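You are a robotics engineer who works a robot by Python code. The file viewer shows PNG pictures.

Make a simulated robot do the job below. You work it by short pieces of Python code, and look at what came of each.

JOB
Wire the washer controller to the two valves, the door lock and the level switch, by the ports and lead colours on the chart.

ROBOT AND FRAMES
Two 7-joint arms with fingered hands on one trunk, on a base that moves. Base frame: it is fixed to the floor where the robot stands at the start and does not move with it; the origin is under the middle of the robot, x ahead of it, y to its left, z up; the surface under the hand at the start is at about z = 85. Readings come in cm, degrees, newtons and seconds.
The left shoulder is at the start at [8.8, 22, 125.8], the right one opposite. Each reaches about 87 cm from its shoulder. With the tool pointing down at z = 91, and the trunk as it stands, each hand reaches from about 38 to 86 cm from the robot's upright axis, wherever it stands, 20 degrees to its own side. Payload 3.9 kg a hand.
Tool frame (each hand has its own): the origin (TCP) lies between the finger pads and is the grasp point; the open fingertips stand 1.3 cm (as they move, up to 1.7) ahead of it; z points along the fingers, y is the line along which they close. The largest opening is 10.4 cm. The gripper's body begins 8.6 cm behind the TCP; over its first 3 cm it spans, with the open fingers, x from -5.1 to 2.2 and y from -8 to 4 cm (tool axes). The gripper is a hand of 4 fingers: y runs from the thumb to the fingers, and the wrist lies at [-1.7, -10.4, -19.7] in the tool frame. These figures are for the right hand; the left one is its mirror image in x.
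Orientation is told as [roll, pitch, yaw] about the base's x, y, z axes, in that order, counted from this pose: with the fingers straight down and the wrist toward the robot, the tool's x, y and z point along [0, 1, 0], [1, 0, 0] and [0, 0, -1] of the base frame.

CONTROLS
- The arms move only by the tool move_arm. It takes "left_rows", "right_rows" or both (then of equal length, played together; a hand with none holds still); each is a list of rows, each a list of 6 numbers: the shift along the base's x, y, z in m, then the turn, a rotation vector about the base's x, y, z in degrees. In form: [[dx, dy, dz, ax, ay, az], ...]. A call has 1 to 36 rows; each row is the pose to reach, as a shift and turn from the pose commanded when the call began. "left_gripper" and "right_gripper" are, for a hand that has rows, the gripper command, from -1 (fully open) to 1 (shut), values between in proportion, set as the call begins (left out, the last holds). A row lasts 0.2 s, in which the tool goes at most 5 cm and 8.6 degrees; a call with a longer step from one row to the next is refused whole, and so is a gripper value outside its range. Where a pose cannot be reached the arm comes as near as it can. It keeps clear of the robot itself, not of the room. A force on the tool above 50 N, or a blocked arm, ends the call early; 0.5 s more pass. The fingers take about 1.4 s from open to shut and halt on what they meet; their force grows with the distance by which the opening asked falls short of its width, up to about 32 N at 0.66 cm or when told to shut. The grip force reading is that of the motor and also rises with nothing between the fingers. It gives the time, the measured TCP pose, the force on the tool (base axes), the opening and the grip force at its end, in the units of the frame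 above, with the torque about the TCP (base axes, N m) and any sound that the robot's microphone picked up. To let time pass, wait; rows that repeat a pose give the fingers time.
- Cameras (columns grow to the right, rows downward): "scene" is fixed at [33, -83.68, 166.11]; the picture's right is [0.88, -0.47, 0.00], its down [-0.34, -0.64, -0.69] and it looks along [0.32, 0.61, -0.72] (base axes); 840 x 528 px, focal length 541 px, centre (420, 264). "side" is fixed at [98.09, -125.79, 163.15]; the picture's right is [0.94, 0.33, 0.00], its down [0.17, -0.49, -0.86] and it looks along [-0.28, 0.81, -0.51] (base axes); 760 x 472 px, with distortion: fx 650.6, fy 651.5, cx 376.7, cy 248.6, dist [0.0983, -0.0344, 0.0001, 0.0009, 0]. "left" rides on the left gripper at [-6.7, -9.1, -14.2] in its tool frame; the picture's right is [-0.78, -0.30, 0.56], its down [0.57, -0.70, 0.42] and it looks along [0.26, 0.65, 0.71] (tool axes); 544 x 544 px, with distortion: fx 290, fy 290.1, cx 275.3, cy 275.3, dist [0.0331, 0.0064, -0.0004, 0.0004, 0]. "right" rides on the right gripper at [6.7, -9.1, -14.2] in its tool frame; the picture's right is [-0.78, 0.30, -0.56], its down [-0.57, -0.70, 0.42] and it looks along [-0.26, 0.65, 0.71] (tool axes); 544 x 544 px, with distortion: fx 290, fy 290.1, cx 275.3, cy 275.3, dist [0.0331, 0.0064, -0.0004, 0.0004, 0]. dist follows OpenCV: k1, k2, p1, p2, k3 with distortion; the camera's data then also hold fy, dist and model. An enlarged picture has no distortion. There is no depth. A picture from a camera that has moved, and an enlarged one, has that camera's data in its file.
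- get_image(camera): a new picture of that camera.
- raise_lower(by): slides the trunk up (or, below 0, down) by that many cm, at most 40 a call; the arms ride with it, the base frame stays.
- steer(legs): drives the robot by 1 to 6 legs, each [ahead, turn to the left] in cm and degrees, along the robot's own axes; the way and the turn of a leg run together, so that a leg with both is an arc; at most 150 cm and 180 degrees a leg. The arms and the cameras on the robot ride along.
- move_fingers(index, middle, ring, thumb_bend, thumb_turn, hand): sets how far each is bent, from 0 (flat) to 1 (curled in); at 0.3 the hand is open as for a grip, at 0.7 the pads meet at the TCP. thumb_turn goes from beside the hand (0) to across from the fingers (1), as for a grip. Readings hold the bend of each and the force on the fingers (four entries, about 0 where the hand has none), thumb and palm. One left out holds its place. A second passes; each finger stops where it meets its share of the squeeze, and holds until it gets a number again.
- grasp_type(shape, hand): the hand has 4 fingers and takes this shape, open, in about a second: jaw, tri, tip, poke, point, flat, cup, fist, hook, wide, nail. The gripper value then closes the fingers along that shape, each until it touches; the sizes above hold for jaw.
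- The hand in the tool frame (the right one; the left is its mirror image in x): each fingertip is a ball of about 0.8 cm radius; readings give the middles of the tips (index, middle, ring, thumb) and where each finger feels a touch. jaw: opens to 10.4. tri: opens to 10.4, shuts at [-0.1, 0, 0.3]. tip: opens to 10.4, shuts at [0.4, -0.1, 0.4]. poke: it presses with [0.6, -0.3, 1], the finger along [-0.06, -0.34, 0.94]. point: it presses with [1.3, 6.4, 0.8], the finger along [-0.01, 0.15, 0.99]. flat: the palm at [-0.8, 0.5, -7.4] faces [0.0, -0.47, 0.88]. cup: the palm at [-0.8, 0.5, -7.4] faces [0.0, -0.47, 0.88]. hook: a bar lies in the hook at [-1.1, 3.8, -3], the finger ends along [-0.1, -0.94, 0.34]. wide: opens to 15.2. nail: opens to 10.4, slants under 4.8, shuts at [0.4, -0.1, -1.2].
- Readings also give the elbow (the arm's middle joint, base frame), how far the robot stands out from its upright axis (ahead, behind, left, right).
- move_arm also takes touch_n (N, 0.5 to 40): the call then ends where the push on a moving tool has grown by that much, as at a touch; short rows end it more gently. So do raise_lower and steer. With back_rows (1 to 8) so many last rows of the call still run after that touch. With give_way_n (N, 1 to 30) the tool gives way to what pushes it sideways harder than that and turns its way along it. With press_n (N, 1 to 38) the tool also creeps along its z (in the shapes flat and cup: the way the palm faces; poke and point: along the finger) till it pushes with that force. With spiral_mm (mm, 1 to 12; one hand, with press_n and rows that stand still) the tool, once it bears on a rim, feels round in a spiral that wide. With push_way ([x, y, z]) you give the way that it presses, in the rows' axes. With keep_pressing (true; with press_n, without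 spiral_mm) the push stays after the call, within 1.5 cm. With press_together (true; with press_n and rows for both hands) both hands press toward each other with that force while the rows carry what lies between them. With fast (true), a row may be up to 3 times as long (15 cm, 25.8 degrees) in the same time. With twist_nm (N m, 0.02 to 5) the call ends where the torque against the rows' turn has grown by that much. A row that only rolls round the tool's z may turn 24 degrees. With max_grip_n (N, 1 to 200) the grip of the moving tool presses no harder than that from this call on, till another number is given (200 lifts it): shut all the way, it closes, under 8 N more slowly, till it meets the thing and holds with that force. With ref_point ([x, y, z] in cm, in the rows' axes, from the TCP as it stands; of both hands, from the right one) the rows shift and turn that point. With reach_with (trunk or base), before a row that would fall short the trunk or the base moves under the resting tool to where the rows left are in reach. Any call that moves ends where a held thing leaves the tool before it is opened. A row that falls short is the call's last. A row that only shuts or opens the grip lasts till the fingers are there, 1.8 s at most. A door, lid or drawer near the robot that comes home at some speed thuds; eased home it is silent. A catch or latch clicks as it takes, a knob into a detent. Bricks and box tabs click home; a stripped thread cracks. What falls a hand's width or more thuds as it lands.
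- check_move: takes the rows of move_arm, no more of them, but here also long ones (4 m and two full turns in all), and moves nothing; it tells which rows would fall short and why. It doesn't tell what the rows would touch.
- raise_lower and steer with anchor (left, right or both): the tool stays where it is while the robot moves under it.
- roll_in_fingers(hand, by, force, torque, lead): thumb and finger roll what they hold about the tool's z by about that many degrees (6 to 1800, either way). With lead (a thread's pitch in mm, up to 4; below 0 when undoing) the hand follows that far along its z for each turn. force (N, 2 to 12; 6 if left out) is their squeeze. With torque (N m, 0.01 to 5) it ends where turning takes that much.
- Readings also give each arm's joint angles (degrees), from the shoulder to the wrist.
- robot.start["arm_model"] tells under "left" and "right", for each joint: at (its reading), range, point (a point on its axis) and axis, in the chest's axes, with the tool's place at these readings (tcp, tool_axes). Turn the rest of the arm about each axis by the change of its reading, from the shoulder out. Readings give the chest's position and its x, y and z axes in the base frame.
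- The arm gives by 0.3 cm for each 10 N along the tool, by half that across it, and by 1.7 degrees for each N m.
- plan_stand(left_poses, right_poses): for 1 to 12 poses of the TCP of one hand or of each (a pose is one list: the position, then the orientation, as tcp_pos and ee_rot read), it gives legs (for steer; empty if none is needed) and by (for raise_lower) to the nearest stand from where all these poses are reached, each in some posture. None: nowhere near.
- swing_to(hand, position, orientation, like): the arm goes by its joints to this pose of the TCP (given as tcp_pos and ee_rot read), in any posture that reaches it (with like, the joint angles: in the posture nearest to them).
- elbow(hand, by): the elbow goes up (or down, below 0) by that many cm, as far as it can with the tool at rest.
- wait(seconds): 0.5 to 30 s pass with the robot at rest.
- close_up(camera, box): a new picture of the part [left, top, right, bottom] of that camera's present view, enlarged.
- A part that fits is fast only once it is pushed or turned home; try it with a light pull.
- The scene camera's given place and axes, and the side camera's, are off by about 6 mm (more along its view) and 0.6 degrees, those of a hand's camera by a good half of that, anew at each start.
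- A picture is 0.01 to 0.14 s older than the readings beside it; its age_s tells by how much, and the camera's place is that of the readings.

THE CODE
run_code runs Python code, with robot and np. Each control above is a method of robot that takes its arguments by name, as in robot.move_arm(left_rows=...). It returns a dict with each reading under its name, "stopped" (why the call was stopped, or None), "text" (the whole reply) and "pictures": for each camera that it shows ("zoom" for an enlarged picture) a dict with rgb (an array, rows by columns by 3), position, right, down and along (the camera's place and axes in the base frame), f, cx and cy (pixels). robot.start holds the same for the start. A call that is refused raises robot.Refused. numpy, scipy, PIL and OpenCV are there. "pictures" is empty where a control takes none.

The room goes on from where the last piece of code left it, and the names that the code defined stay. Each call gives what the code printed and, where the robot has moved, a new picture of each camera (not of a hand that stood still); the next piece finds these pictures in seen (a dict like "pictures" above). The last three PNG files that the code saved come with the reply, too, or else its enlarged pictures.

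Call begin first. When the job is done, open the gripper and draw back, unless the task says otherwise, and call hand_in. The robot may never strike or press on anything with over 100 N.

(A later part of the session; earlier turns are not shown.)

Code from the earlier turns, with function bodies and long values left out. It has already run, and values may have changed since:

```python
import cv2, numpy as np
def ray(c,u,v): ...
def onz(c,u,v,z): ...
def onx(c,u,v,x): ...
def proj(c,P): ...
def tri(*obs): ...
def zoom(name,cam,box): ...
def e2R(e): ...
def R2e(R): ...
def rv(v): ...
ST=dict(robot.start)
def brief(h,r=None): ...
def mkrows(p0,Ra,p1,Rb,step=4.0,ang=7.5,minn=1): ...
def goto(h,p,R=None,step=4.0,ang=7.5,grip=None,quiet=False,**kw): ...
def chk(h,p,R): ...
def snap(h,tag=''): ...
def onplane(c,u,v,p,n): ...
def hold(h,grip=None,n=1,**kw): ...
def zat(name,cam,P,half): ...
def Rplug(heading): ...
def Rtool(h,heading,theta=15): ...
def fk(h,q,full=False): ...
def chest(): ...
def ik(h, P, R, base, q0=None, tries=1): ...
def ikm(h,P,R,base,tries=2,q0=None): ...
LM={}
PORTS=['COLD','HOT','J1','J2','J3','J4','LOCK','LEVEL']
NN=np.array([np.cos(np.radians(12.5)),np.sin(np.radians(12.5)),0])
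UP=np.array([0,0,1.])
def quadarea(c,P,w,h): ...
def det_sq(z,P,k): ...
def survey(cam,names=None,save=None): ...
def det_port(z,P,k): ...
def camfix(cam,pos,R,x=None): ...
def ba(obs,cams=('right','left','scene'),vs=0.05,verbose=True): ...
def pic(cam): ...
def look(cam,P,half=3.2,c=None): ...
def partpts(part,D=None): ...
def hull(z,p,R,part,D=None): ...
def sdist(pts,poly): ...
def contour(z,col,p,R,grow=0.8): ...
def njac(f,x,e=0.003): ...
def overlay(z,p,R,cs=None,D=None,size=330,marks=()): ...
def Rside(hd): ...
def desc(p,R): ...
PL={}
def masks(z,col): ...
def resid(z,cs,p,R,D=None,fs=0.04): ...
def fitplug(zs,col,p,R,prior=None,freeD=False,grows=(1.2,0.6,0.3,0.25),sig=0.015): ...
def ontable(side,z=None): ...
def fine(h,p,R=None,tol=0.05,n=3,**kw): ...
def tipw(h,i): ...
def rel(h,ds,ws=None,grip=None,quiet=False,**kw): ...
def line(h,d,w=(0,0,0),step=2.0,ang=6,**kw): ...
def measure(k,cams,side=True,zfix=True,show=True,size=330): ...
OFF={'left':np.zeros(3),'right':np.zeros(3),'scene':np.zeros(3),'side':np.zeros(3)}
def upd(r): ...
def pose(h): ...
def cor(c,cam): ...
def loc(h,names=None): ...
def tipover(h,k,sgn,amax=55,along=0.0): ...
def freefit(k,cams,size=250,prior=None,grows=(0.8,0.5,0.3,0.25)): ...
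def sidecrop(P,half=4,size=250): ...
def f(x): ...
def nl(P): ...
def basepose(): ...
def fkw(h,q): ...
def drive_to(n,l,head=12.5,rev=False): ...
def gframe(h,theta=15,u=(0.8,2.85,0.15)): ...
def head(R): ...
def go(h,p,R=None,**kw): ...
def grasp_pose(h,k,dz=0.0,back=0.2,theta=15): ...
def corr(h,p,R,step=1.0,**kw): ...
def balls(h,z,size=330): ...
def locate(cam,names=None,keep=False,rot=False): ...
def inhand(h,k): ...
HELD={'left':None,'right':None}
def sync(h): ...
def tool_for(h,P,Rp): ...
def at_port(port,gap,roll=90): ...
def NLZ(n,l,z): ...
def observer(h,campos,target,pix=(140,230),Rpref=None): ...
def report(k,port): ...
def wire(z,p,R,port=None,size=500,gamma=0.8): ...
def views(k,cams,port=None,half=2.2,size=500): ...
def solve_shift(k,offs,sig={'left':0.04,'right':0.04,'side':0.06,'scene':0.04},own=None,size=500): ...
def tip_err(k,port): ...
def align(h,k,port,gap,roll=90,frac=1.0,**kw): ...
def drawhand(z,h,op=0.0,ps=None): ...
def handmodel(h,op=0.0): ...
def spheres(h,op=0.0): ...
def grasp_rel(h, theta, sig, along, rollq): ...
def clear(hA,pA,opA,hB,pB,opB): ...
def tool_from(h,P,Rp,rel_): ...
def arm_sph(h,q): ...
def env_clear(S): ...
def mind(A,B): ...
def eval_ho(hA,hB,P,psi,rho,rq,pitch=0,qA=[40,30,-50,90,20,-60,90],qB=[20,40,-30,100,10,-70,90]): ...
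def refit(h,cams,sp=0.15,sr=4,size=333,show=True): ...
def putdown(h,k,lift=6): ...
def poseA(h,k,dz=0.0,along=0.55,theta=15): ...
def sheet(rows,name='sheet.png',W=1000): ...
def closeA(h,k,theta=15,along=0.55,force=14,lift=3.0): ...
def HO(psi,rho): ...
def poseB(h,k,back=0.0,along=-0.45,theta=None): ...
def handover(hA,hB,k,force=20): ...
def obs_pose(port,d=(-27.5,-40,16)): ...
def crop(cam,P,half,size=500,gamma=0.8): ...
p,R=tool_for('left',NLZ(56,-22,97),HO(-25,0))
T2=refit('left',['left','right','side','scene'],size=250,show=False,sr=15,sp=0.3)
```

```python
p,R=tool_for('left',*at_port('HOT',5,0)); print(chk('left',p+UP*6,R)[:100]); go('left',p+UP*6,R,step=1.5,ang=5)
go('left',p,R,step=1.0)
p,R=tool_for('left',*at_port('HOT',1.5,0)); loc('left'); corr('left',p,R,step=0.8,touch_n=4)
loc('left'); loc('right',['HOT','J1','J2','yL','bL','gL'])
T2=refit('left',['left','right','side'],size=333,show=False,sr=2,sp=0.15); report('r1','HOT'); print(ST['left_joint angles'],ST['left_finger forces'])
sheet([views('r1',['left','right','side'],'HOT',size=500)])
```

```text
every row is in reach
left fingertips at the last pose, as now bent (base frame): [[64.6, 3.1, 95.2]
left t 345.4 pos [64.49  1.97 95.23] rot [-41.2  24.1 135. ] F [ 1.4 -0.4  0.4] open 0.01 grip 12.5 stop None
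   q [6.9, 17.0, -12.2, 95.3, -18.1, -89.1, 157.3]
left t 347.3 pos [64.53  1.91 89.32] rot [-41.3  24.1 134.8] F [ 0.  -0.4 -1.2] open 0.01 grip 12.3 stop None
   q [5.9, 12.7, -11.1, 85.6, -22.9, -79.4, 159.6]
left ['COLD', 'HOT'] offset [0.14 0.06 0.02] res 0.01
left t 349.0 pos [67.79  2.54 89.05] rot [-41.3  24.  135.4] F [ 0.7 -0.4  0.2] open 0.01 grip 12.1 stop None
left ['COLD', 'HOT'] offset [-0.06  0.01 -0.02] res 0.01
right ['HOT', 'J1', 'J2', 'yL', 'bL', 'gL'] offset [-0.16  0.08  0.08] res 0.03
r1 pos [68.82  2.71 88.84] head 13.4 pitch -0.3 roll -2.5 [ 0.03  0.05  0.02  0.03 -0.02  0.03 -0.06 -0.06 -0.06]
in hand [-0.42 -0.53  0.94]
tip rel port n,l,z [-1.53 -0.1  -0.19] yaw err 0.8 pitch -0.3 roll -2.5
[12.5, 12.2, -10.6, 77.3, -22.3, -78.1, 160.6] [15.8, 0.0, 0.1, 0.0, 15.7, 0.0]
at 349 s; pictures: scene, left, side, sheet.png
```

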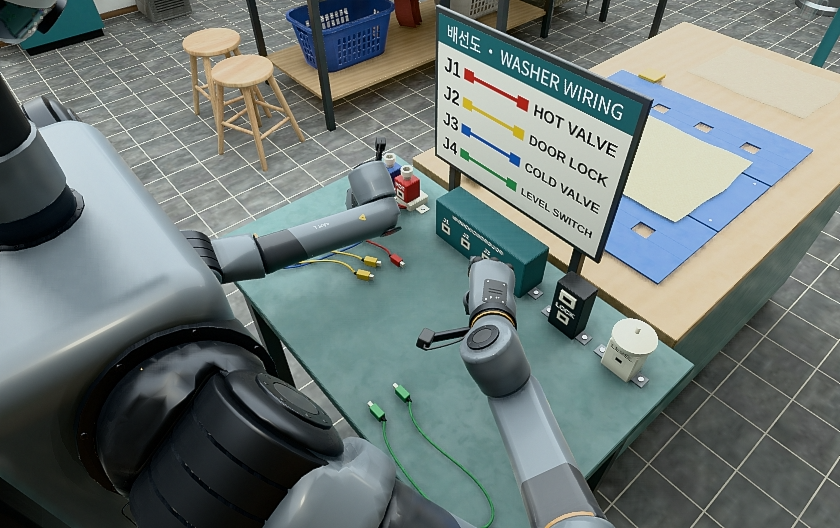

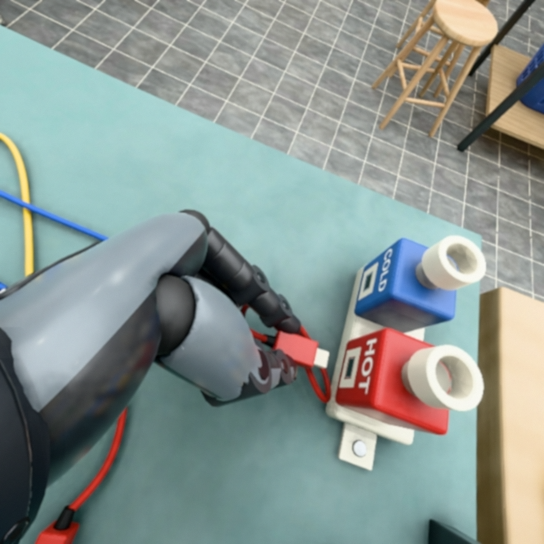

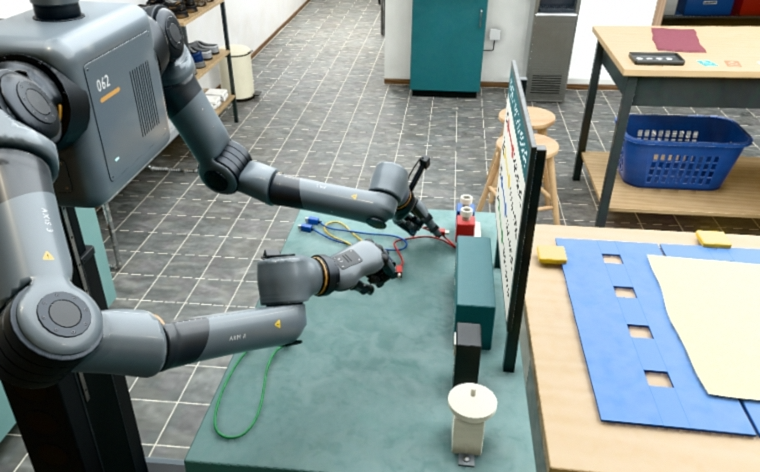

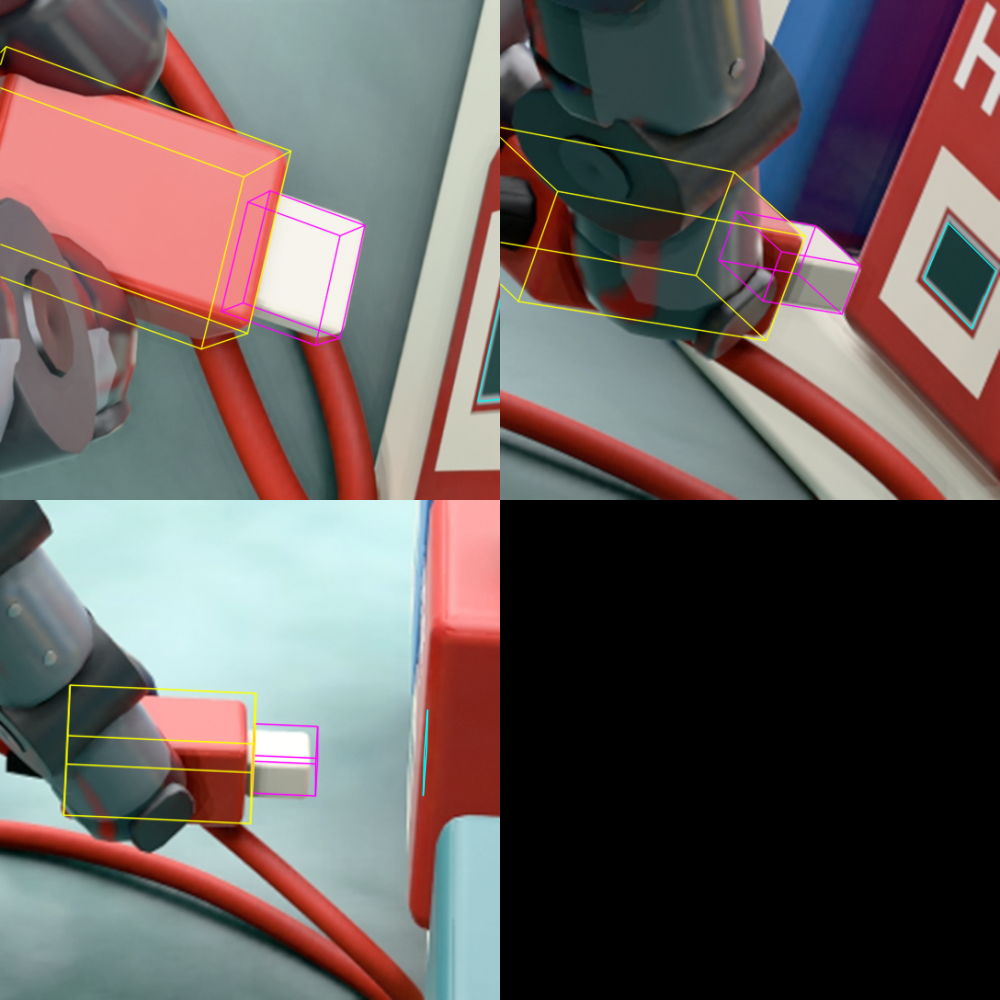

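```python
OFF['side']=np.array([0.055,0.045,0.04])
align('left','r1','HOT',0.6,roll=0)
loc('left'); loc('right',['HOT','J1','J2','yL','bL','gL'])
T2=refit('left',['left','right','side'],size=333,show=False,sr=2,sp=0.15); report('r1','HOT')
e=tip_err('r1','HOT'); d=-(e-NN*(e@NN))
V1=views('r1',['left','right','side'],'HOT',size=333)
if np.linalg.norm(d)<0.25:
    line('left',d+NN*0.2,quiet=True); p0=pose('left')[0]
    r=line('left',NN*1.6,step=0.06,touch_n=4); print(nl(pose('left')[0]-p0),ST['left_finger forces'])
    print([l for l in r['text'].split('\n') if 'sound' in l or 'click' in l or 'heard' in l])
    sync('left'); report('r1','HOT')
    sheet([V1,[crop(c,LM['HOT']-NN*0.8,2.4,333) for c in('left','right','side')]])
else: sheet([V1])
```

```text
left t 349.7 pos [68.6   2.93 89.25] rot [-42.5  21.7 134. ] F [0.  0.6 0.2] open 0.01 grip 12.0 stop None
left ['COLD'] offset [ 0.22 -0.04 -0.  ] res 0.0
right ['J1', 'J2', 'yL', 'bL', 'gL'] offset [-0.13  0.11  0.05] res 0.03
r1 pos [69.87  3.   89.12] head 12.3 pitch -7.3 roll -1.2 [ 0.07  0.01  0.   -0.03  0.06  0.08 -0.02 -0.09 -0.14]
in hand [-0.42 -0.59  0.87]
tip rel port n,l,z [-0.46 -0.08  0.37] yaw err -0.3 pitch -7.3 roll -1.2
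at 350 s; pictures: scene, left, side, sheet.png
```

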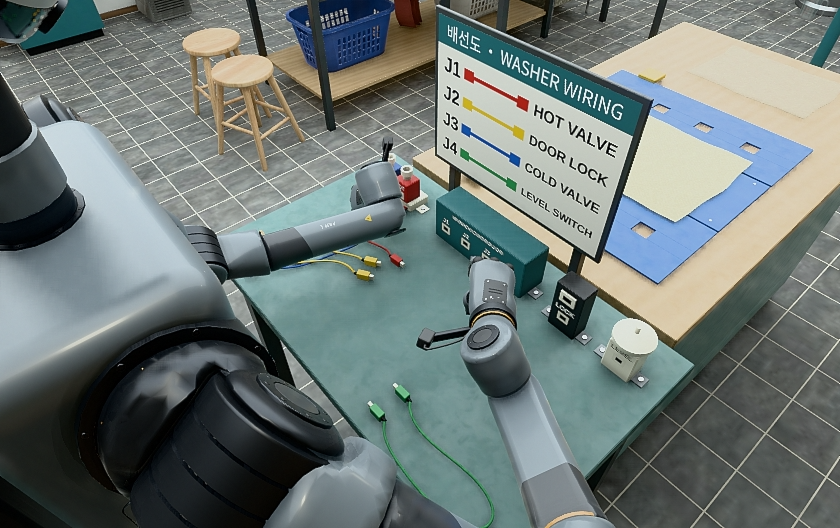

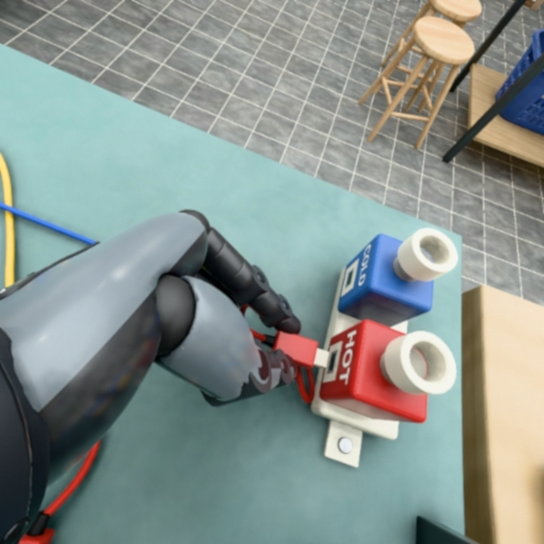

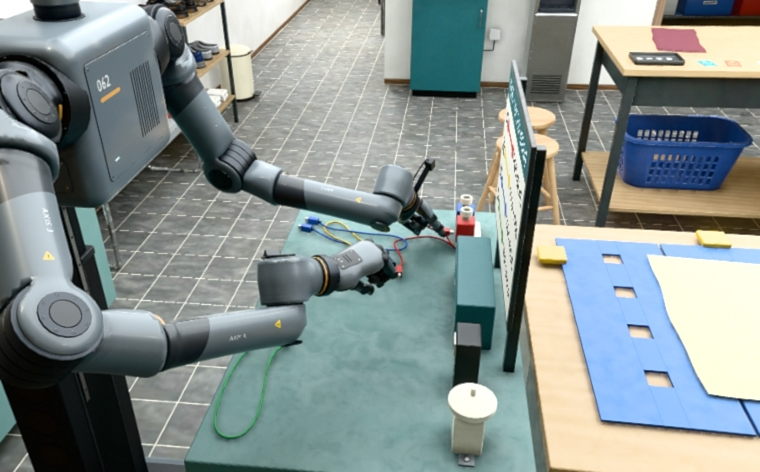

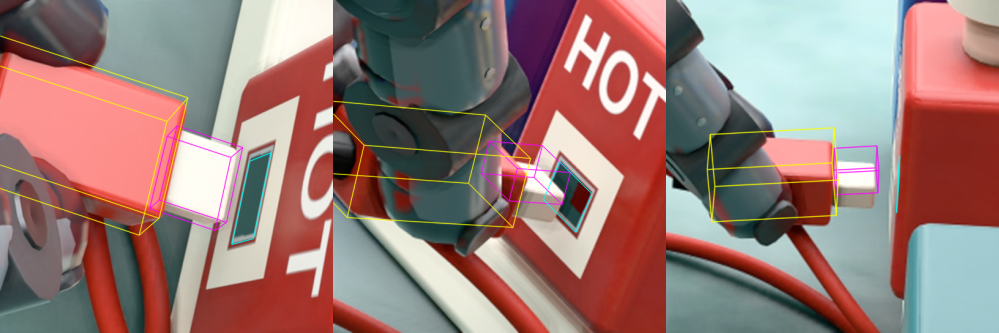

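```python
PL['r1']=at_port('HOT',0.6,0); HELD['left']=('r1',*inhand('left','r1'))
sheet([views('r1',['left','right','side'],'HOT',size=500,half=1.8)])
```

```text
at 350 s; pictures: sheet.png
```

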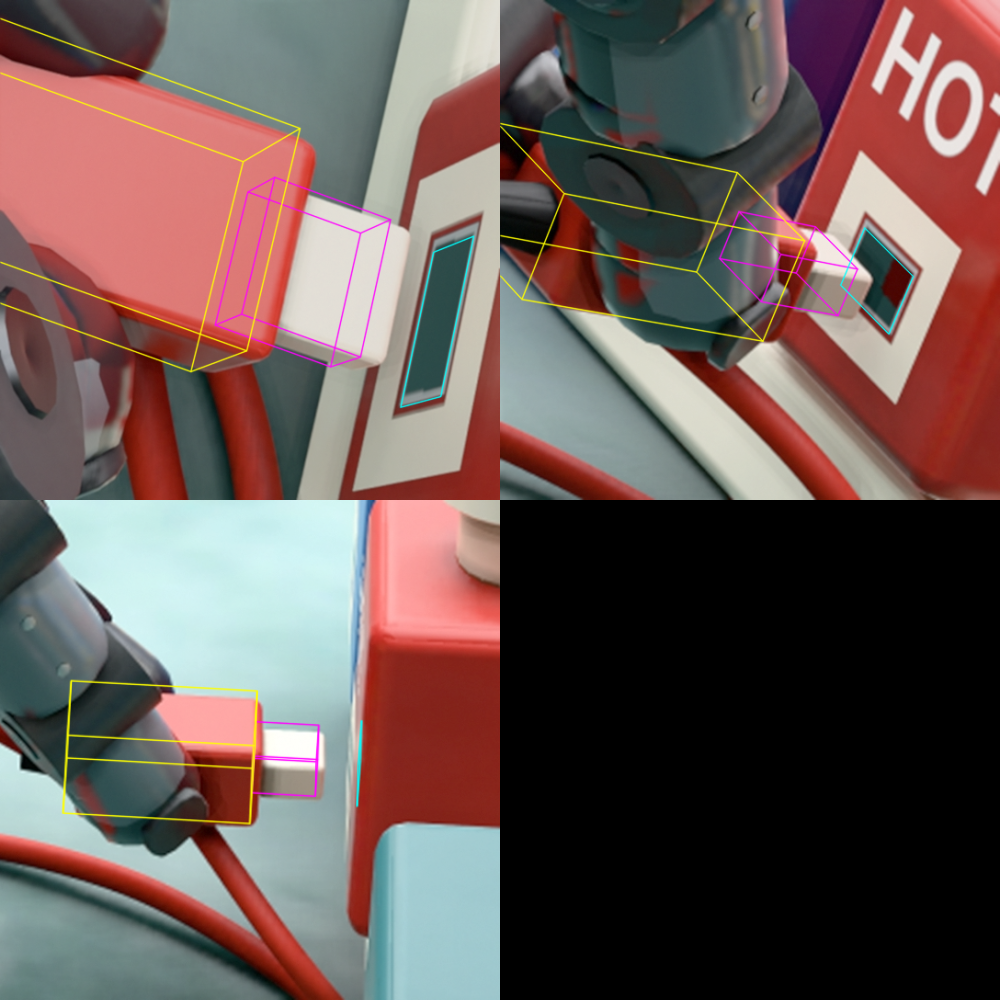

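```python
solve_shift('r1',{'left':(20,10),'right':(16,8),'side':(7,5)}); report('r1','HOT')
HELD['left']=('r1',*inhand('left','r1'))
def sounds(r): return [l for l in r['text'].split('\n') if any(w in l for w in('sound','click','heard','thud','crack'))]
def feed(h,k,port,dist=1.5,touch=4):
    e=tip_err(k,port); d=-(e-NN*(e@NN)); line(h,d,quiet=True); p0=pose(h)[0]
    r=line(h,NN*dist,step=0.06,touch_n=touch); mv=pose(h)[0]-p0; print('moved',nl(mv),'gap was',round(-e@NN,2),ST[h+'_finger forces'],sounds(r))
    return r
feed('left','r1','HOT')
sheet([[crop(c,LM['HOT']-NN*0.8,2.4,333) for c in('left','right','side')]])
```

```text
shift n,l,z [ 0.17 -0.03 -0.04] res [-0.27  0.43 -0.61 -0.25  1.09 -0.19]
tip rel port n,l,z [-0.43 -0.02 -0.04] yaw err 0.0 pitch 0.0 roll 0.0
left t 354.1 pos [69.28  3.06 89.32] rot [-42.5  21.8 134. ] F [-1.9 -1.1  0. ] open 0.04 grip 12.2 stop stopped in row 17 (left hand): the force on the tool changed by as much as was asked; the commanded pose now lies on the row's line, as far along as the tool got
moved [ 0.61 -0.01  0.01] gap was 0.43 [16.0, 0.0, 0.0, 0.1, 15.9, 0.1] []
at 354 s; pictures: scene, left, side, sheet.png
```

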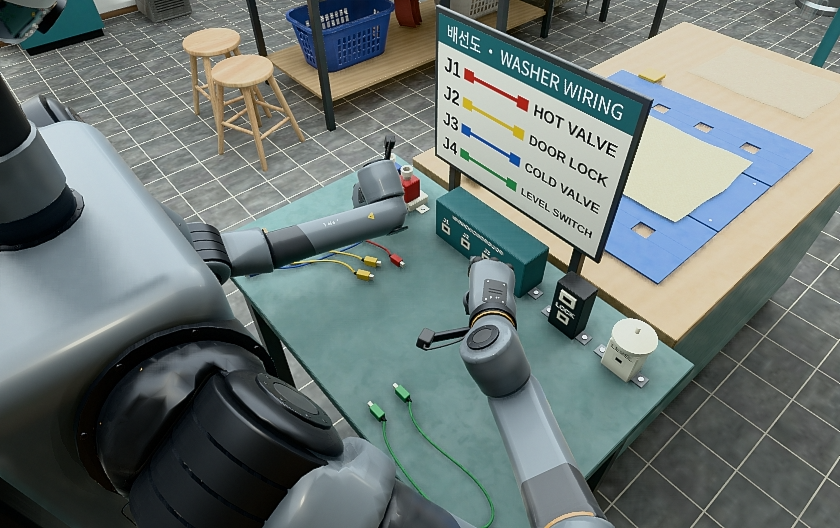

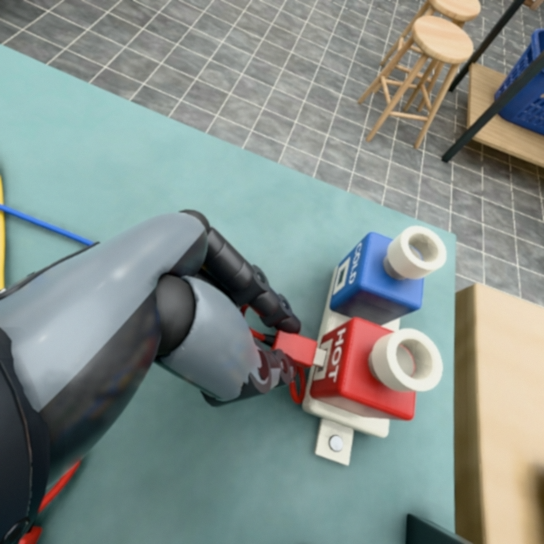

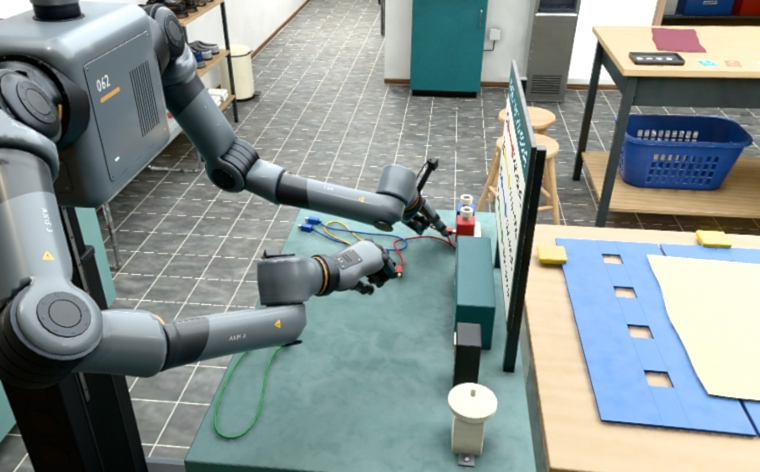

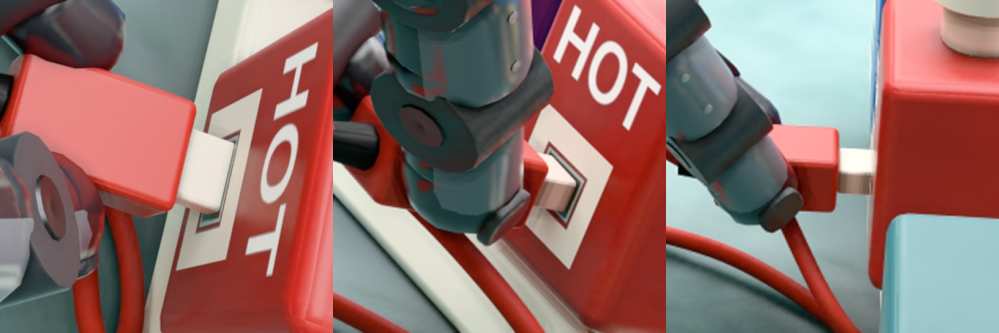

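```python
def push(h,F,n=10,**kw):
    p0=pose(h)[0]-OFF[h]; r=hold(h,n=n,press_n=F,push_way=[float(x) for x in NN],**kw)
    print('push',F,'moved',nl(pose(h)[0]-OFF[h]-p0),'F',nl(np.array(r.get(h+'_mean force',ST[h+'_ft_force']))),ST[h+'_finger forces'],r['stopped'],sounds(r)); return r
r=push('left',8)
sheet([[crop(c,LM['HOT']-NN*0.8,2.4,333) for c in('left','right','side')]])
```

```text
push 8 moved [0.33 0.05 0.06] F [-6.06 -0.45  0.77] [15.9, 0.0, 0.0, 0.0, 16.3, 0.0] None []
at 357 s; pictures: scene, side, sheet.png
```

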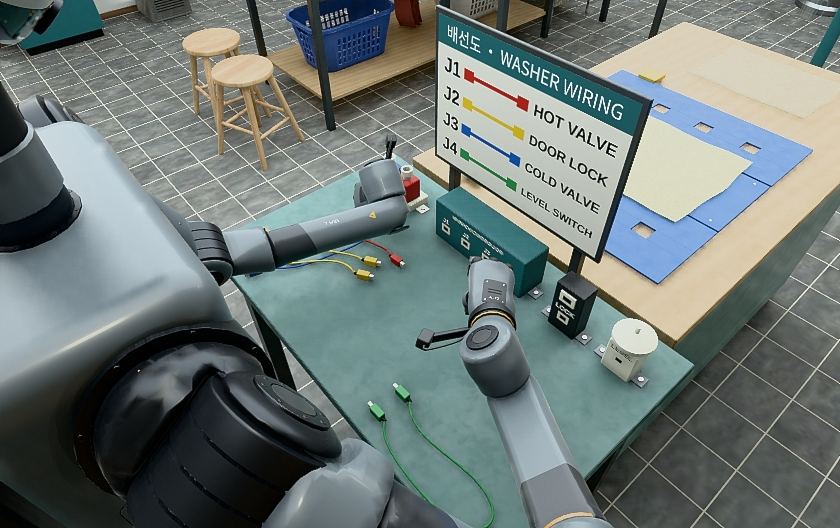

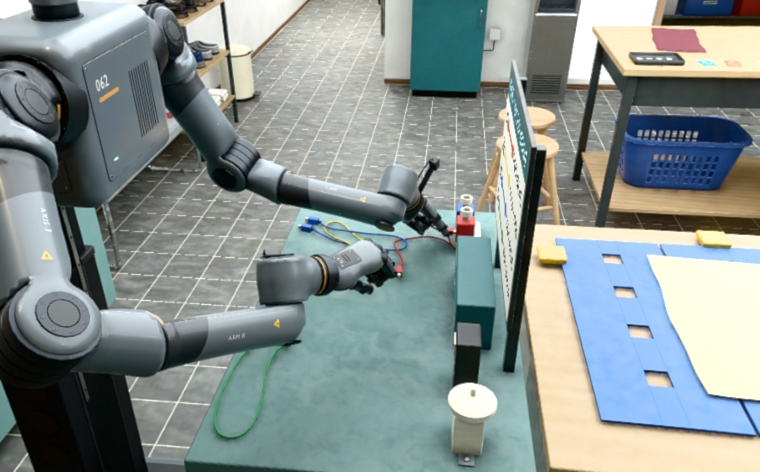

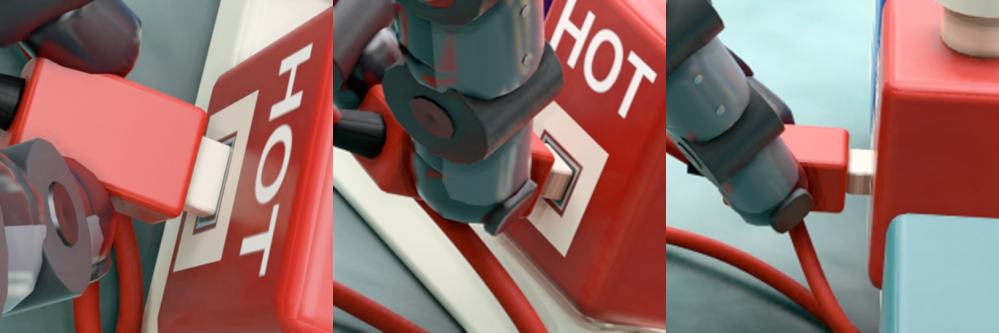

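```python
r=push('left',12,n=12)
sheet([[crop(c,LM['HOT']-NN*0.8,2.4,333) for c in('left','right','side')]])
```

```text
push 12 moved [ 0.23  0.01 -0.08] F [-10.28  -0.31   1.48] [16.1, 0.0, 0.0, 0.1, 16.7, 0.0] None []
at 359 s; pictures: scene, side, sheet.png
```

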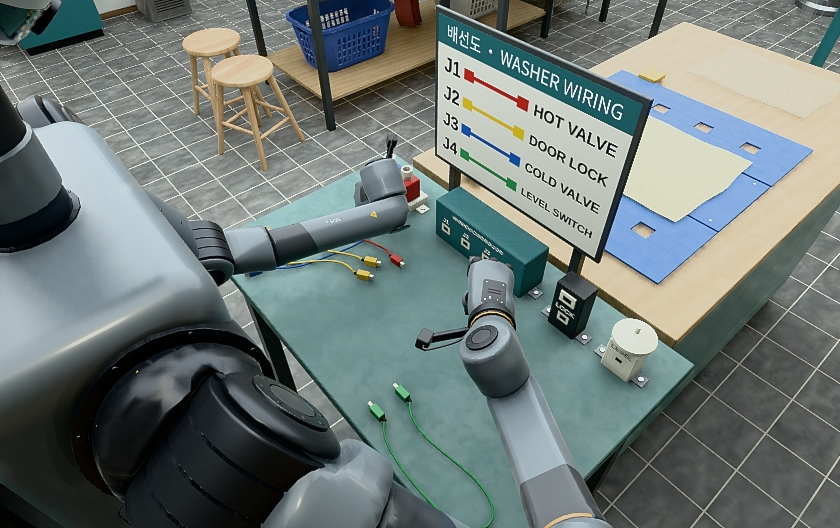

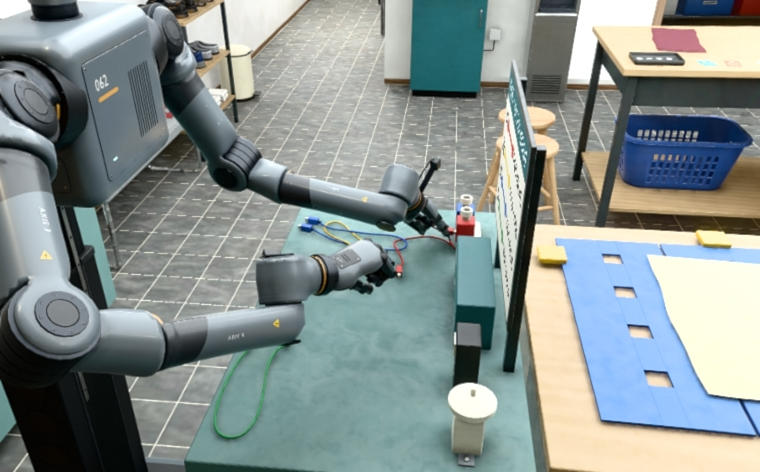

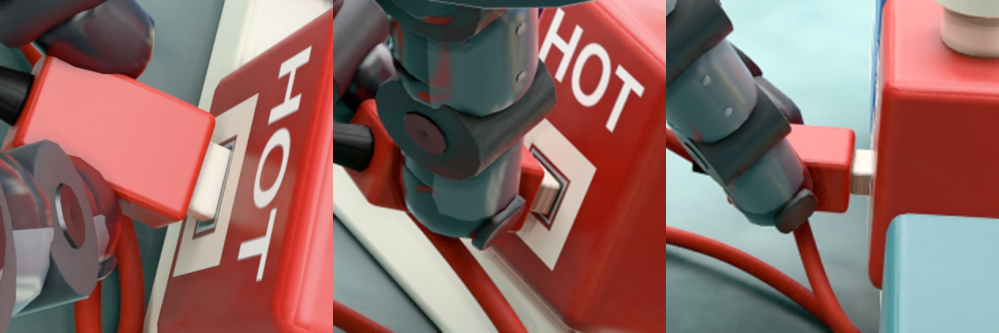

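```python
loc('left'); loc('right',['J1','J2','yL','bL','gL'])
PL['r1']=at_port('HOT',-0.42,0)
def views(k,cams,port=None,half=2.2,size=500,ctr=1.4):
    p,R=PL[k]; out=[]; views.z={}
    for c in cams:
        z=look(c,p+R[:,0]*ctr,half)
        if z is None: continue
        views.z[c]=z; out.append(wire(z,p,R,port,size))
    return out
print(ST['left_fingertips'],ST['left_ft_force'],ST['left_ft_torque'])
sheet([views('r1',['left','side'],'HOT',size=500,half=2.4,ctr=0.5)])
```

```text
left no landmarks
right ['J1', 'J2', 'yL', 'bL', 'gL'] offset [0.09 0.11 0.12] res 0.01
[[-0.79, 0.7, 0.51], [1.13, -0.22, -5.84], [2.99, -0.44, -6.43], [0.76, -1.56, 0.18]] [-12.2, -2.2, 2.1] [-0.03, 0.01, -0.05]
at 359 s; pictures: sheet.png
```

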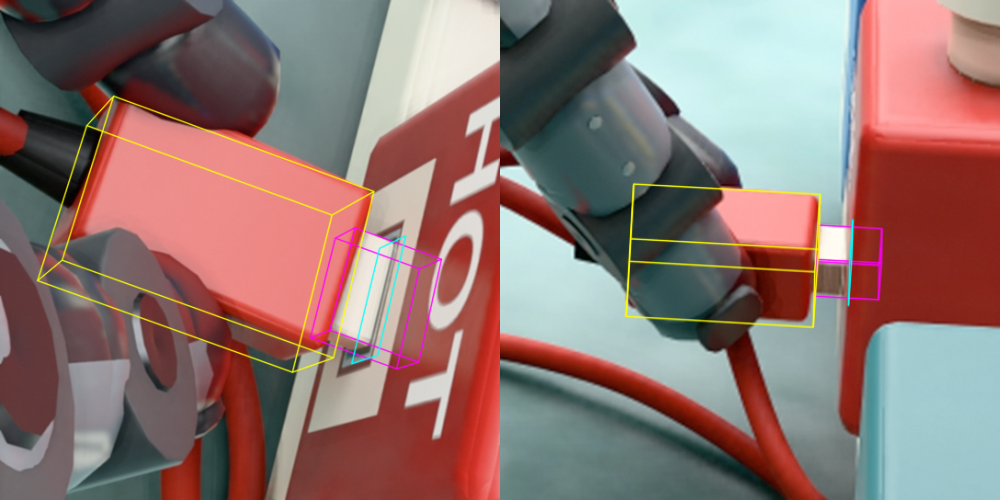

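```python
r=push('left',16,n=12)
sheet([views('r1',['left','side'],'HOT',size=400,half=2.4,ctr=0.5)])
```

```text
push 16 moved [ 0.47 -0.03  0.19] F [-13.31  -0.83   1.52] [15.2, 0.0, 0.0, 0.0, 17.9, 0.0] None ['heard: snap']
at 362 s; pictures: scene, left, side, sheet.png
```

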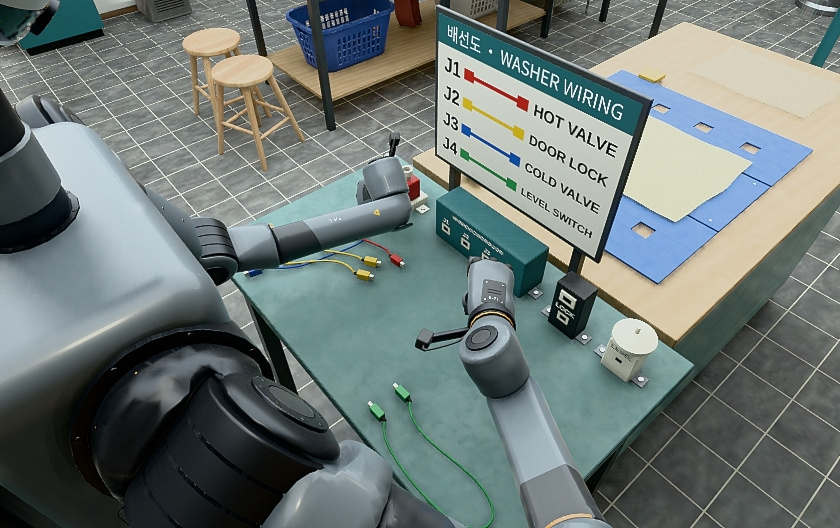

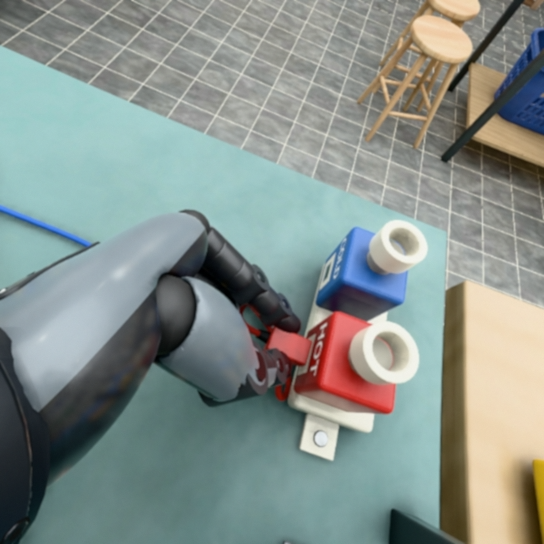

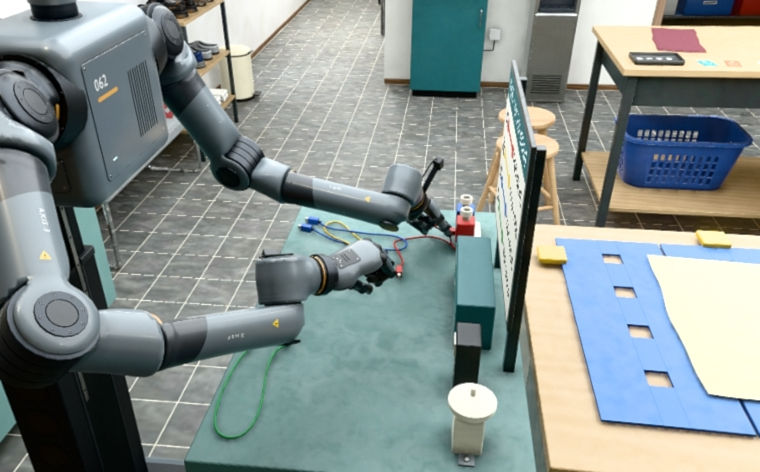

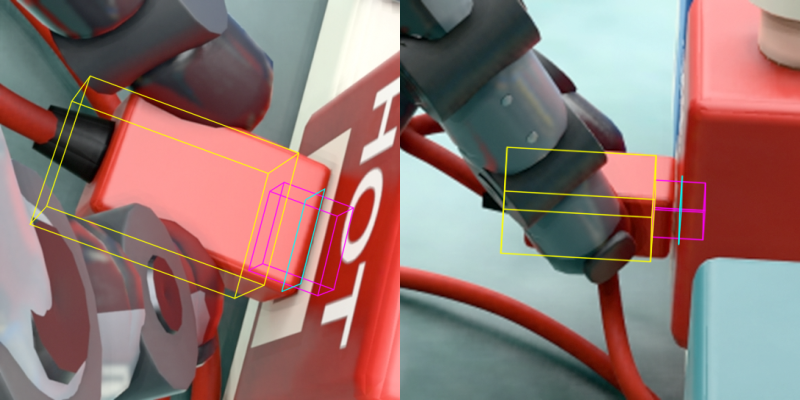

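```python
def finish(h,k,port,pull=True):
    if pull:
        p0=pose(h)[0]-OFF[h]; r=hold(h,n=8,press_n=3,push_way=[float(-x) for x in NN]); print('pull moved',nl(pose(h)[0]-OFF[h]-p0),'F',nl(np.array(ST[h+'_ft_force'])),sounds(r))
        r=hold(h,n=4,press_n=1.5,push_way=[float(x) for x in NN]); print('F',nl(np.array(ST[h+'_ft_force'])),sounds(r))
    r=hold(h,0.36); print(sounds(r),end=''); r=hold(h,n=2); print(ST[h+'_opening'],ST[h+'_touch'],sounds(r)); HELD[h]=None
    r=line(h,UP*2.2-NN*1.0,step=0.4,touch_n=4); print(sounds(r))
    if not r['stopped']: r=line(h,UP*5-NN*4,step=1,touch_n=4); print(sounds(r))
    PL[k]=at_port(port,-0.9,0)
finish('left','r1','HOT')
loc('left'); loc('right',['J1','J2','yL','bL','gL'])
sheet([views('r1',['left','right','side'],size=333,half=2.6,ctr=0.5)])
```

```text
pull moved [-0.16 -0.03 -0.16] F [ 4.58 -1.53 -0.4 ] []
F [-3.28 -0.91  1.7 ] []
[]3.2 [None, None, None, [-0.41, -2.86, 1.33]] []
left t 368.8 pos [69.34  3.11 91.6 ] rot [-42.6  21.6 133.9] F [-0.5 -0.2 -1.1] open 3.41 grip 0.0 stop None
[]
left t 371.8 pos [65.24  2.37 96.43] rot [-42.6  21.6 133.9] F [-0.7  0.3  0.1] open 3.41 grip 0.0 stop None
[]
left ['COLD'] offset [ 0.15 -0.    0.03] res 0.0
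right ['J1', 'J2', 'yL', 'bL', 'gL'] offset [ 0.07  0.05 -0.1 ] res 0.01
at 372 s; pictures: scene, left, side, sheet.png
```

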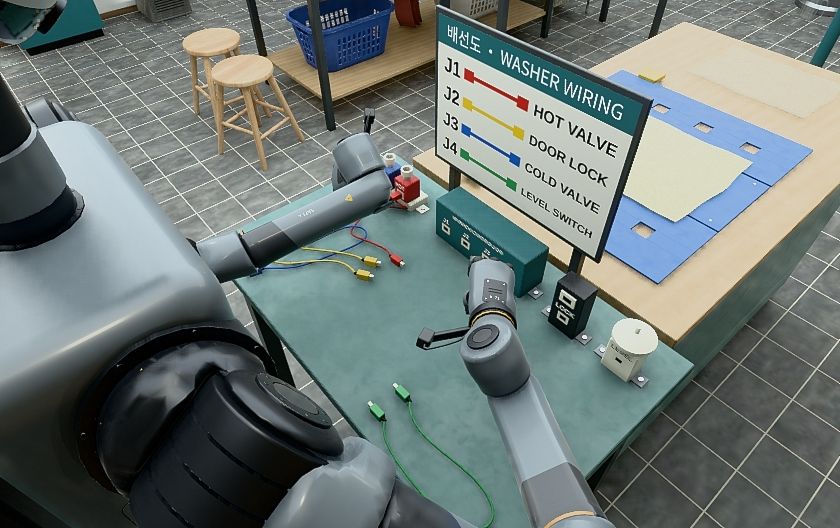

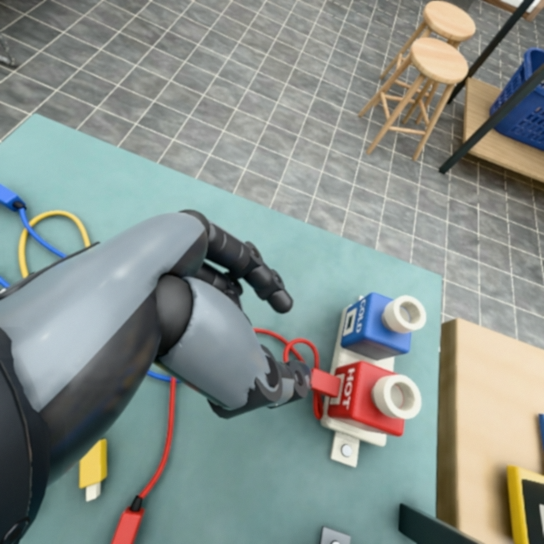

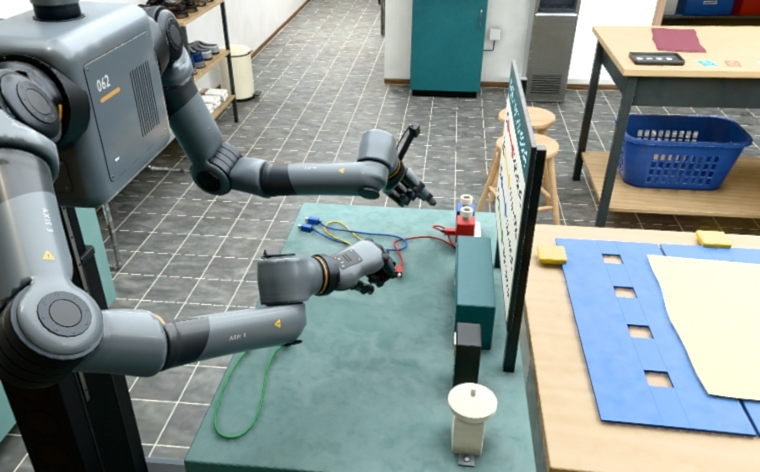

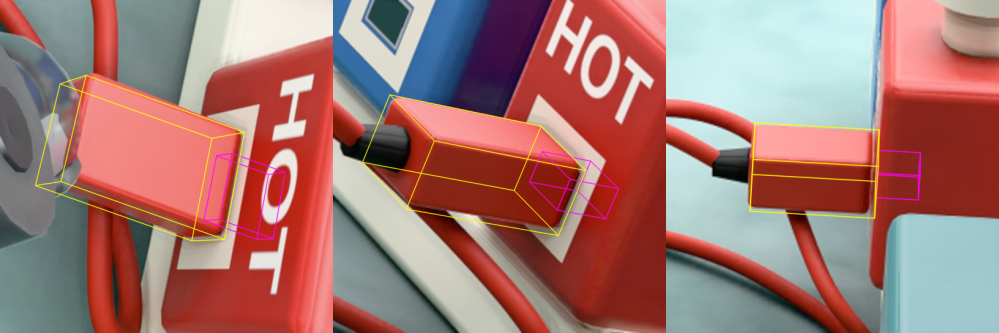

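```python
go('left',NLZ(58,-10,102),e2R([-15,10,50]),step=2.5)
def handmodel(h,op=0.0):
    s=1 if h=='right' else -1; o=op/2
    I=[(1.15,3.0,-7.4),(1.0,3.2+0.5*o,-2.9),(0.85,1.7+0.8*o,-1.1),(0.75,0.8+o,0.35)]
    M=[(-1.1,3.1,-7.6),(-1.1,3.0,-2.9),(-1.1,0.4,-2.8),(-1.1,-0.3,-4.7)]
    Rg=[(-3.5,2.9,-7.7),(-3.35,2.8,-3.2),(-3.15,0.2,-3.4),(-3.0,-0.7,-5.4)]
    Th=[(0,-3.0,-8.5),(0.4,-3.7-0.5*o,-4.2),(0.65,-2.5-0.8*o,-1.4),(0.78,-1.25-o,0.22)]
    caps=[]
    for F in(I,M,Rg): caps+=[(F[0],F[1],1.15),(F[1],F[2],1.0),(F[2],F[3],0.85)]
    caps+=[(Th[0],Th[1],1.7),(Th[1],Th[2],1.15),(Th[2],Th[3],0.88)]
    for x in(0.7,-1.3,-3.3): caps.append(((x,2.0,-8.2),(x*0.5-0.8,-5.5,-13),1.9))
    caps+=[((-1.7,-6,-14),(-1.7,-10.4,-19.7),4.2),((6.7,-9.1,-14.2),(6.9,-10,-15.3),2.0),((6.7,-9.8,-15),(0,-8,-16),1.2)]
    m=np.array([s,1,1.]); return [(np.array(a)*m,np.array(b)*m,r) for a,b,r in caps]
UU=(0.0,2.3,0.13); PC0={'right':np.array([0.78,-0.2,0.3]),'left':np.array([-0.78,-0.2,0.3])}
for thB in(35,42):
  for thA in(12,17):
    for rq in(90,-90):
        A=grasp_rel('right',thA,-1,0.6,rq); B=grasp_rel('left',thB,1,-0.45,0)
        print(thB,thA,rq,[(round(float(c[0]),2),int(c[1]),int(c[2])) for c in [clear('right',A,oa,'left',B,ob) for oa,ob in((0,1.8),(0,0.3),(1.2,0.3))]])
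for th in(12,15,17,20):
    p,R=grasp_rel('right',th,-1,0,0); a,ra,ia=spheres('right',1.2); z=(p+a@R.T)[:,2]-ra; print('theta',th,'lowest tips',z[np.isin(ia,[2,11])].min().round(2),'others',z[~np.isin(ia,[2,11,1,10])].min().round(2))
b=basepose()
for h in('left','right'):
    for k in PORTS[2:]:
        P,Rp=at_port(k,0,0); p,R=tool_from(h,P,Rp,grasp_rel(h,38,1,-0.45,0))
        m,q=ikm(h,p,R,b,tries=1); 
        if m>-3: print(h,k,round(m,1),q.round(0))
for h in('left','right'):
    upd(robot.move_fingers(index=0.6,thumb_bend=0.6,thumb_turn=0.94,hand=h)); print(h,ST[h+'_fingertips'],ST[h+'_bend'],ST[h+'_opening'])
```

```text
left t 374.8 pos [ 58.79   2.57 102.06] rot [-15.   10.   49.9] F [ 0.1 -0.1 -0.3] open 3.41 grip 0.0 stop None
   q [-3.5, 49.6, -1.6, 116.3, 34.4, -77.0, 64.1]
35 12 90 [(0.4, 1, 11), (0.12, 2, 11), (0.52, 2, 11)]
35 12 -90 [(0.48, 1, 2), (0.15, 2, 2), (0.53, 11, 11)]
35 17 90 [(0.49, 1, 11), (0.14, 2, 11), (0.53, 2, 11)]
35 17 -90 [(0.56, 1, 2), (0.16, 11, 2), (0.52, 11, 11)]
42 12 90 [(0.41, 1, 11), (0.13, 2, 11), (0.52, 2, 11)]
42 12 -90 [(0.47, 1, 2), (0.15, 2, 2), (0.53, 11, 11)]
42 17 90 [(0.49, 1, 11), (0.14, 2, 11), (0.53, 2, 11)]
42 17 -90 [(0.55, 1, 2), (0.16, 2, 2), (0.53, 11, 11)]
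theta 12 lowest tips -0.89 others 1.57
theta 15 lowest tips -0.89 others 1.32
theta 17 lowest tips -0.89 others 1.15
theta 20 lowest tips -0.89 others 0.88
left J1 26.9 [ 16.   7. -30.  70. -39. -79. 145.]
left J2 23.3 [ 19.   2. -33.  64. -41. -83. 149.]
left J3 18.0 [ 25.  -4. -38.  57. -39. -86. 154.]
left J4 11.5 [ 33. -10. -44.  45. -34. -89. 161.]
right J4 -0.4 [ 51. -23. -58.  17. -13. -84. 172.]
right LOCK 17.5 [ 26.  -4. -39.  56. -39. -87. 155.]
right LEVEL 27.2 [ 16.   6. -30.  69. -41. -79. 145.]
left [[-0.89, 2.13, 0.38], [1.1, -0.43, -4.57], [3.0, -0.69, -5.38], [-0.83, -2.31, 0.3]] [0.6, 0.93, 0.95, 0.59, 0.95] 2.89
right [[1.0, 2.15, 0.41], [-1.16, -0.3, -4.67], [-2.98, -0.71, -5.39], [0.73, -2.23, 0.29]] [0.59, 0.93, 0.95, 0.59, 0.95] 2.93
at 377 s; pictures: scene, right, left, side
```

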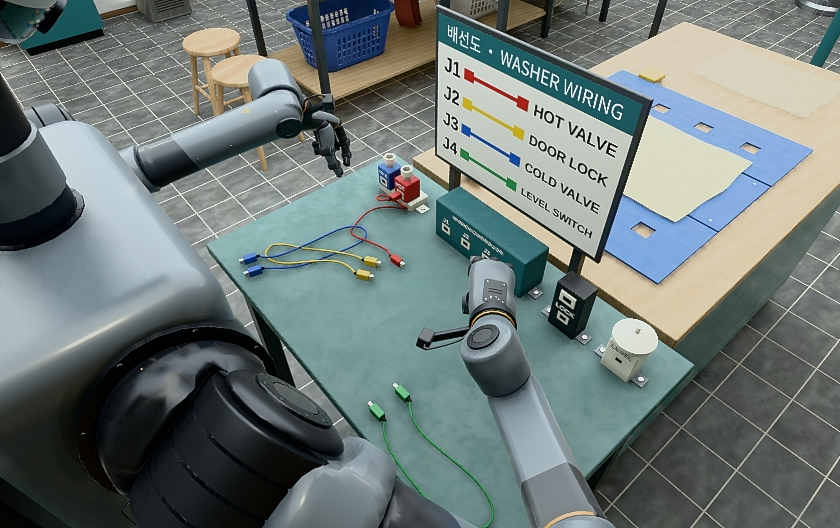

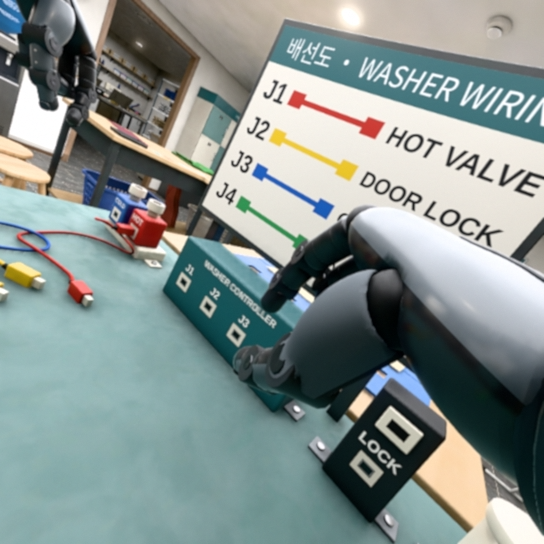

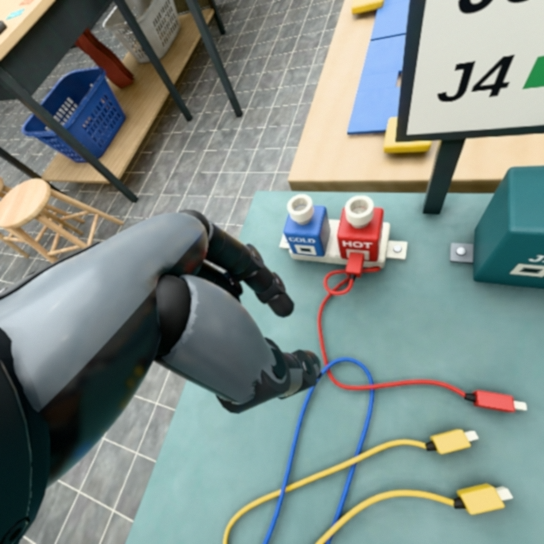

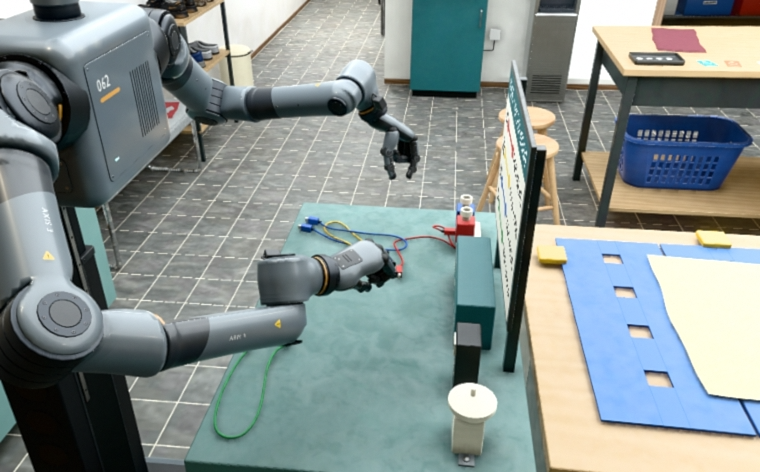

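```python
THB=38
TT={'left':0.942,'right':0.935}
def open_(h,b=0.6): 
    r=upd(robot.move_fingers(index=b,thumb_bend=b,thumb_turn=TT[h],middle=1.0,ring=1.0,hand=h)); return r
def close_(h,force):
    hold(h,max_grip_n=force)
    r=upd(robot.move_fingers(index=0.8,thumb_bend=0.8,hand=h)); hold(h,n=2)
    print(h,'closed',ST[h+'_finger forces'],ST[h+'_fingertips'][0],ST[h+'_fingertips'][3],ST[h+'_bend'],ST[h+'_opening']); return r
open_('right'); open_('left',0.58)
loc('left'); measure('r2',['scene','left'],show=False)
p,R=poseA('right','r2',9); print(chk('right',p,R)[:160])
m,q=ikm('right',*poseA('right','r2',0),basepose(),q0=[40,5,-65,72,4,-58,82]); print(m,q)
go('right',p,R,step=3)
p,R=poseA('right','r2',3); go('right',p,R,step=2)
loc('right'); measure('r2',['right'],size=333,show=False); T=measure.tiles
sheet([T,[overlay(balls('right',look('left',PL['r2'][0]+UP*1.5,4)),*PL['r2'])]])
```

```text
left ['COLD'] offset [ 0.06 -0.19 -0.03] res 0.01
r2 ['scene', 'left'] pos [ 63.77 -11.98  85.82] head -72.8 pitch -0.2 roll 89.7 n,l 59.67 -25.49 [-0.01  0.02  0.01  0.01 -0.03 -0.01]
every row is in reach
right fingertips at the last pose, as now bent (base frame): [[66.0, -11.8, 95.0], [64.0, -16.0, 100.1], [64.4, -18.0, 100.2], [61.8, -13.
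21.085345793830776 [  61.05   -1.91 -100.24   57.04   17.3   -46.92  114.51]
right t 381.2 pos [ 64.4  -13.29  95.06] rot [15.2 -3.2 16.2] F [0.9 0.7 0.3] open 2.93 grip 0.1 stop None
   q [62.8, 5.7, -88.1, 74.7, 19.2, -59.8, 105.2]
right t 382.2 pos [ 64.53 -13.4   89.01] rot [14.9 -3.  16.4] F [-0.1  0.   0.2] open 2.93 grip 0.0 stop None
   q [58.9, 1.1, -92.5, 63.6, 15.3, -52.2, 108.0]
right ['gL', 'COLD'] offset [-0.06  0.13  0.05] res 0.01
r2 ['right'] pos [ 63.76 -11.99  85.82] head -72.1 pitch -0.0 roll 90.0 n,l 59.66 -25.5 [ 0. -0.  0.]
at 382 s; pictures: scene, right, left, side, sheet.png
```

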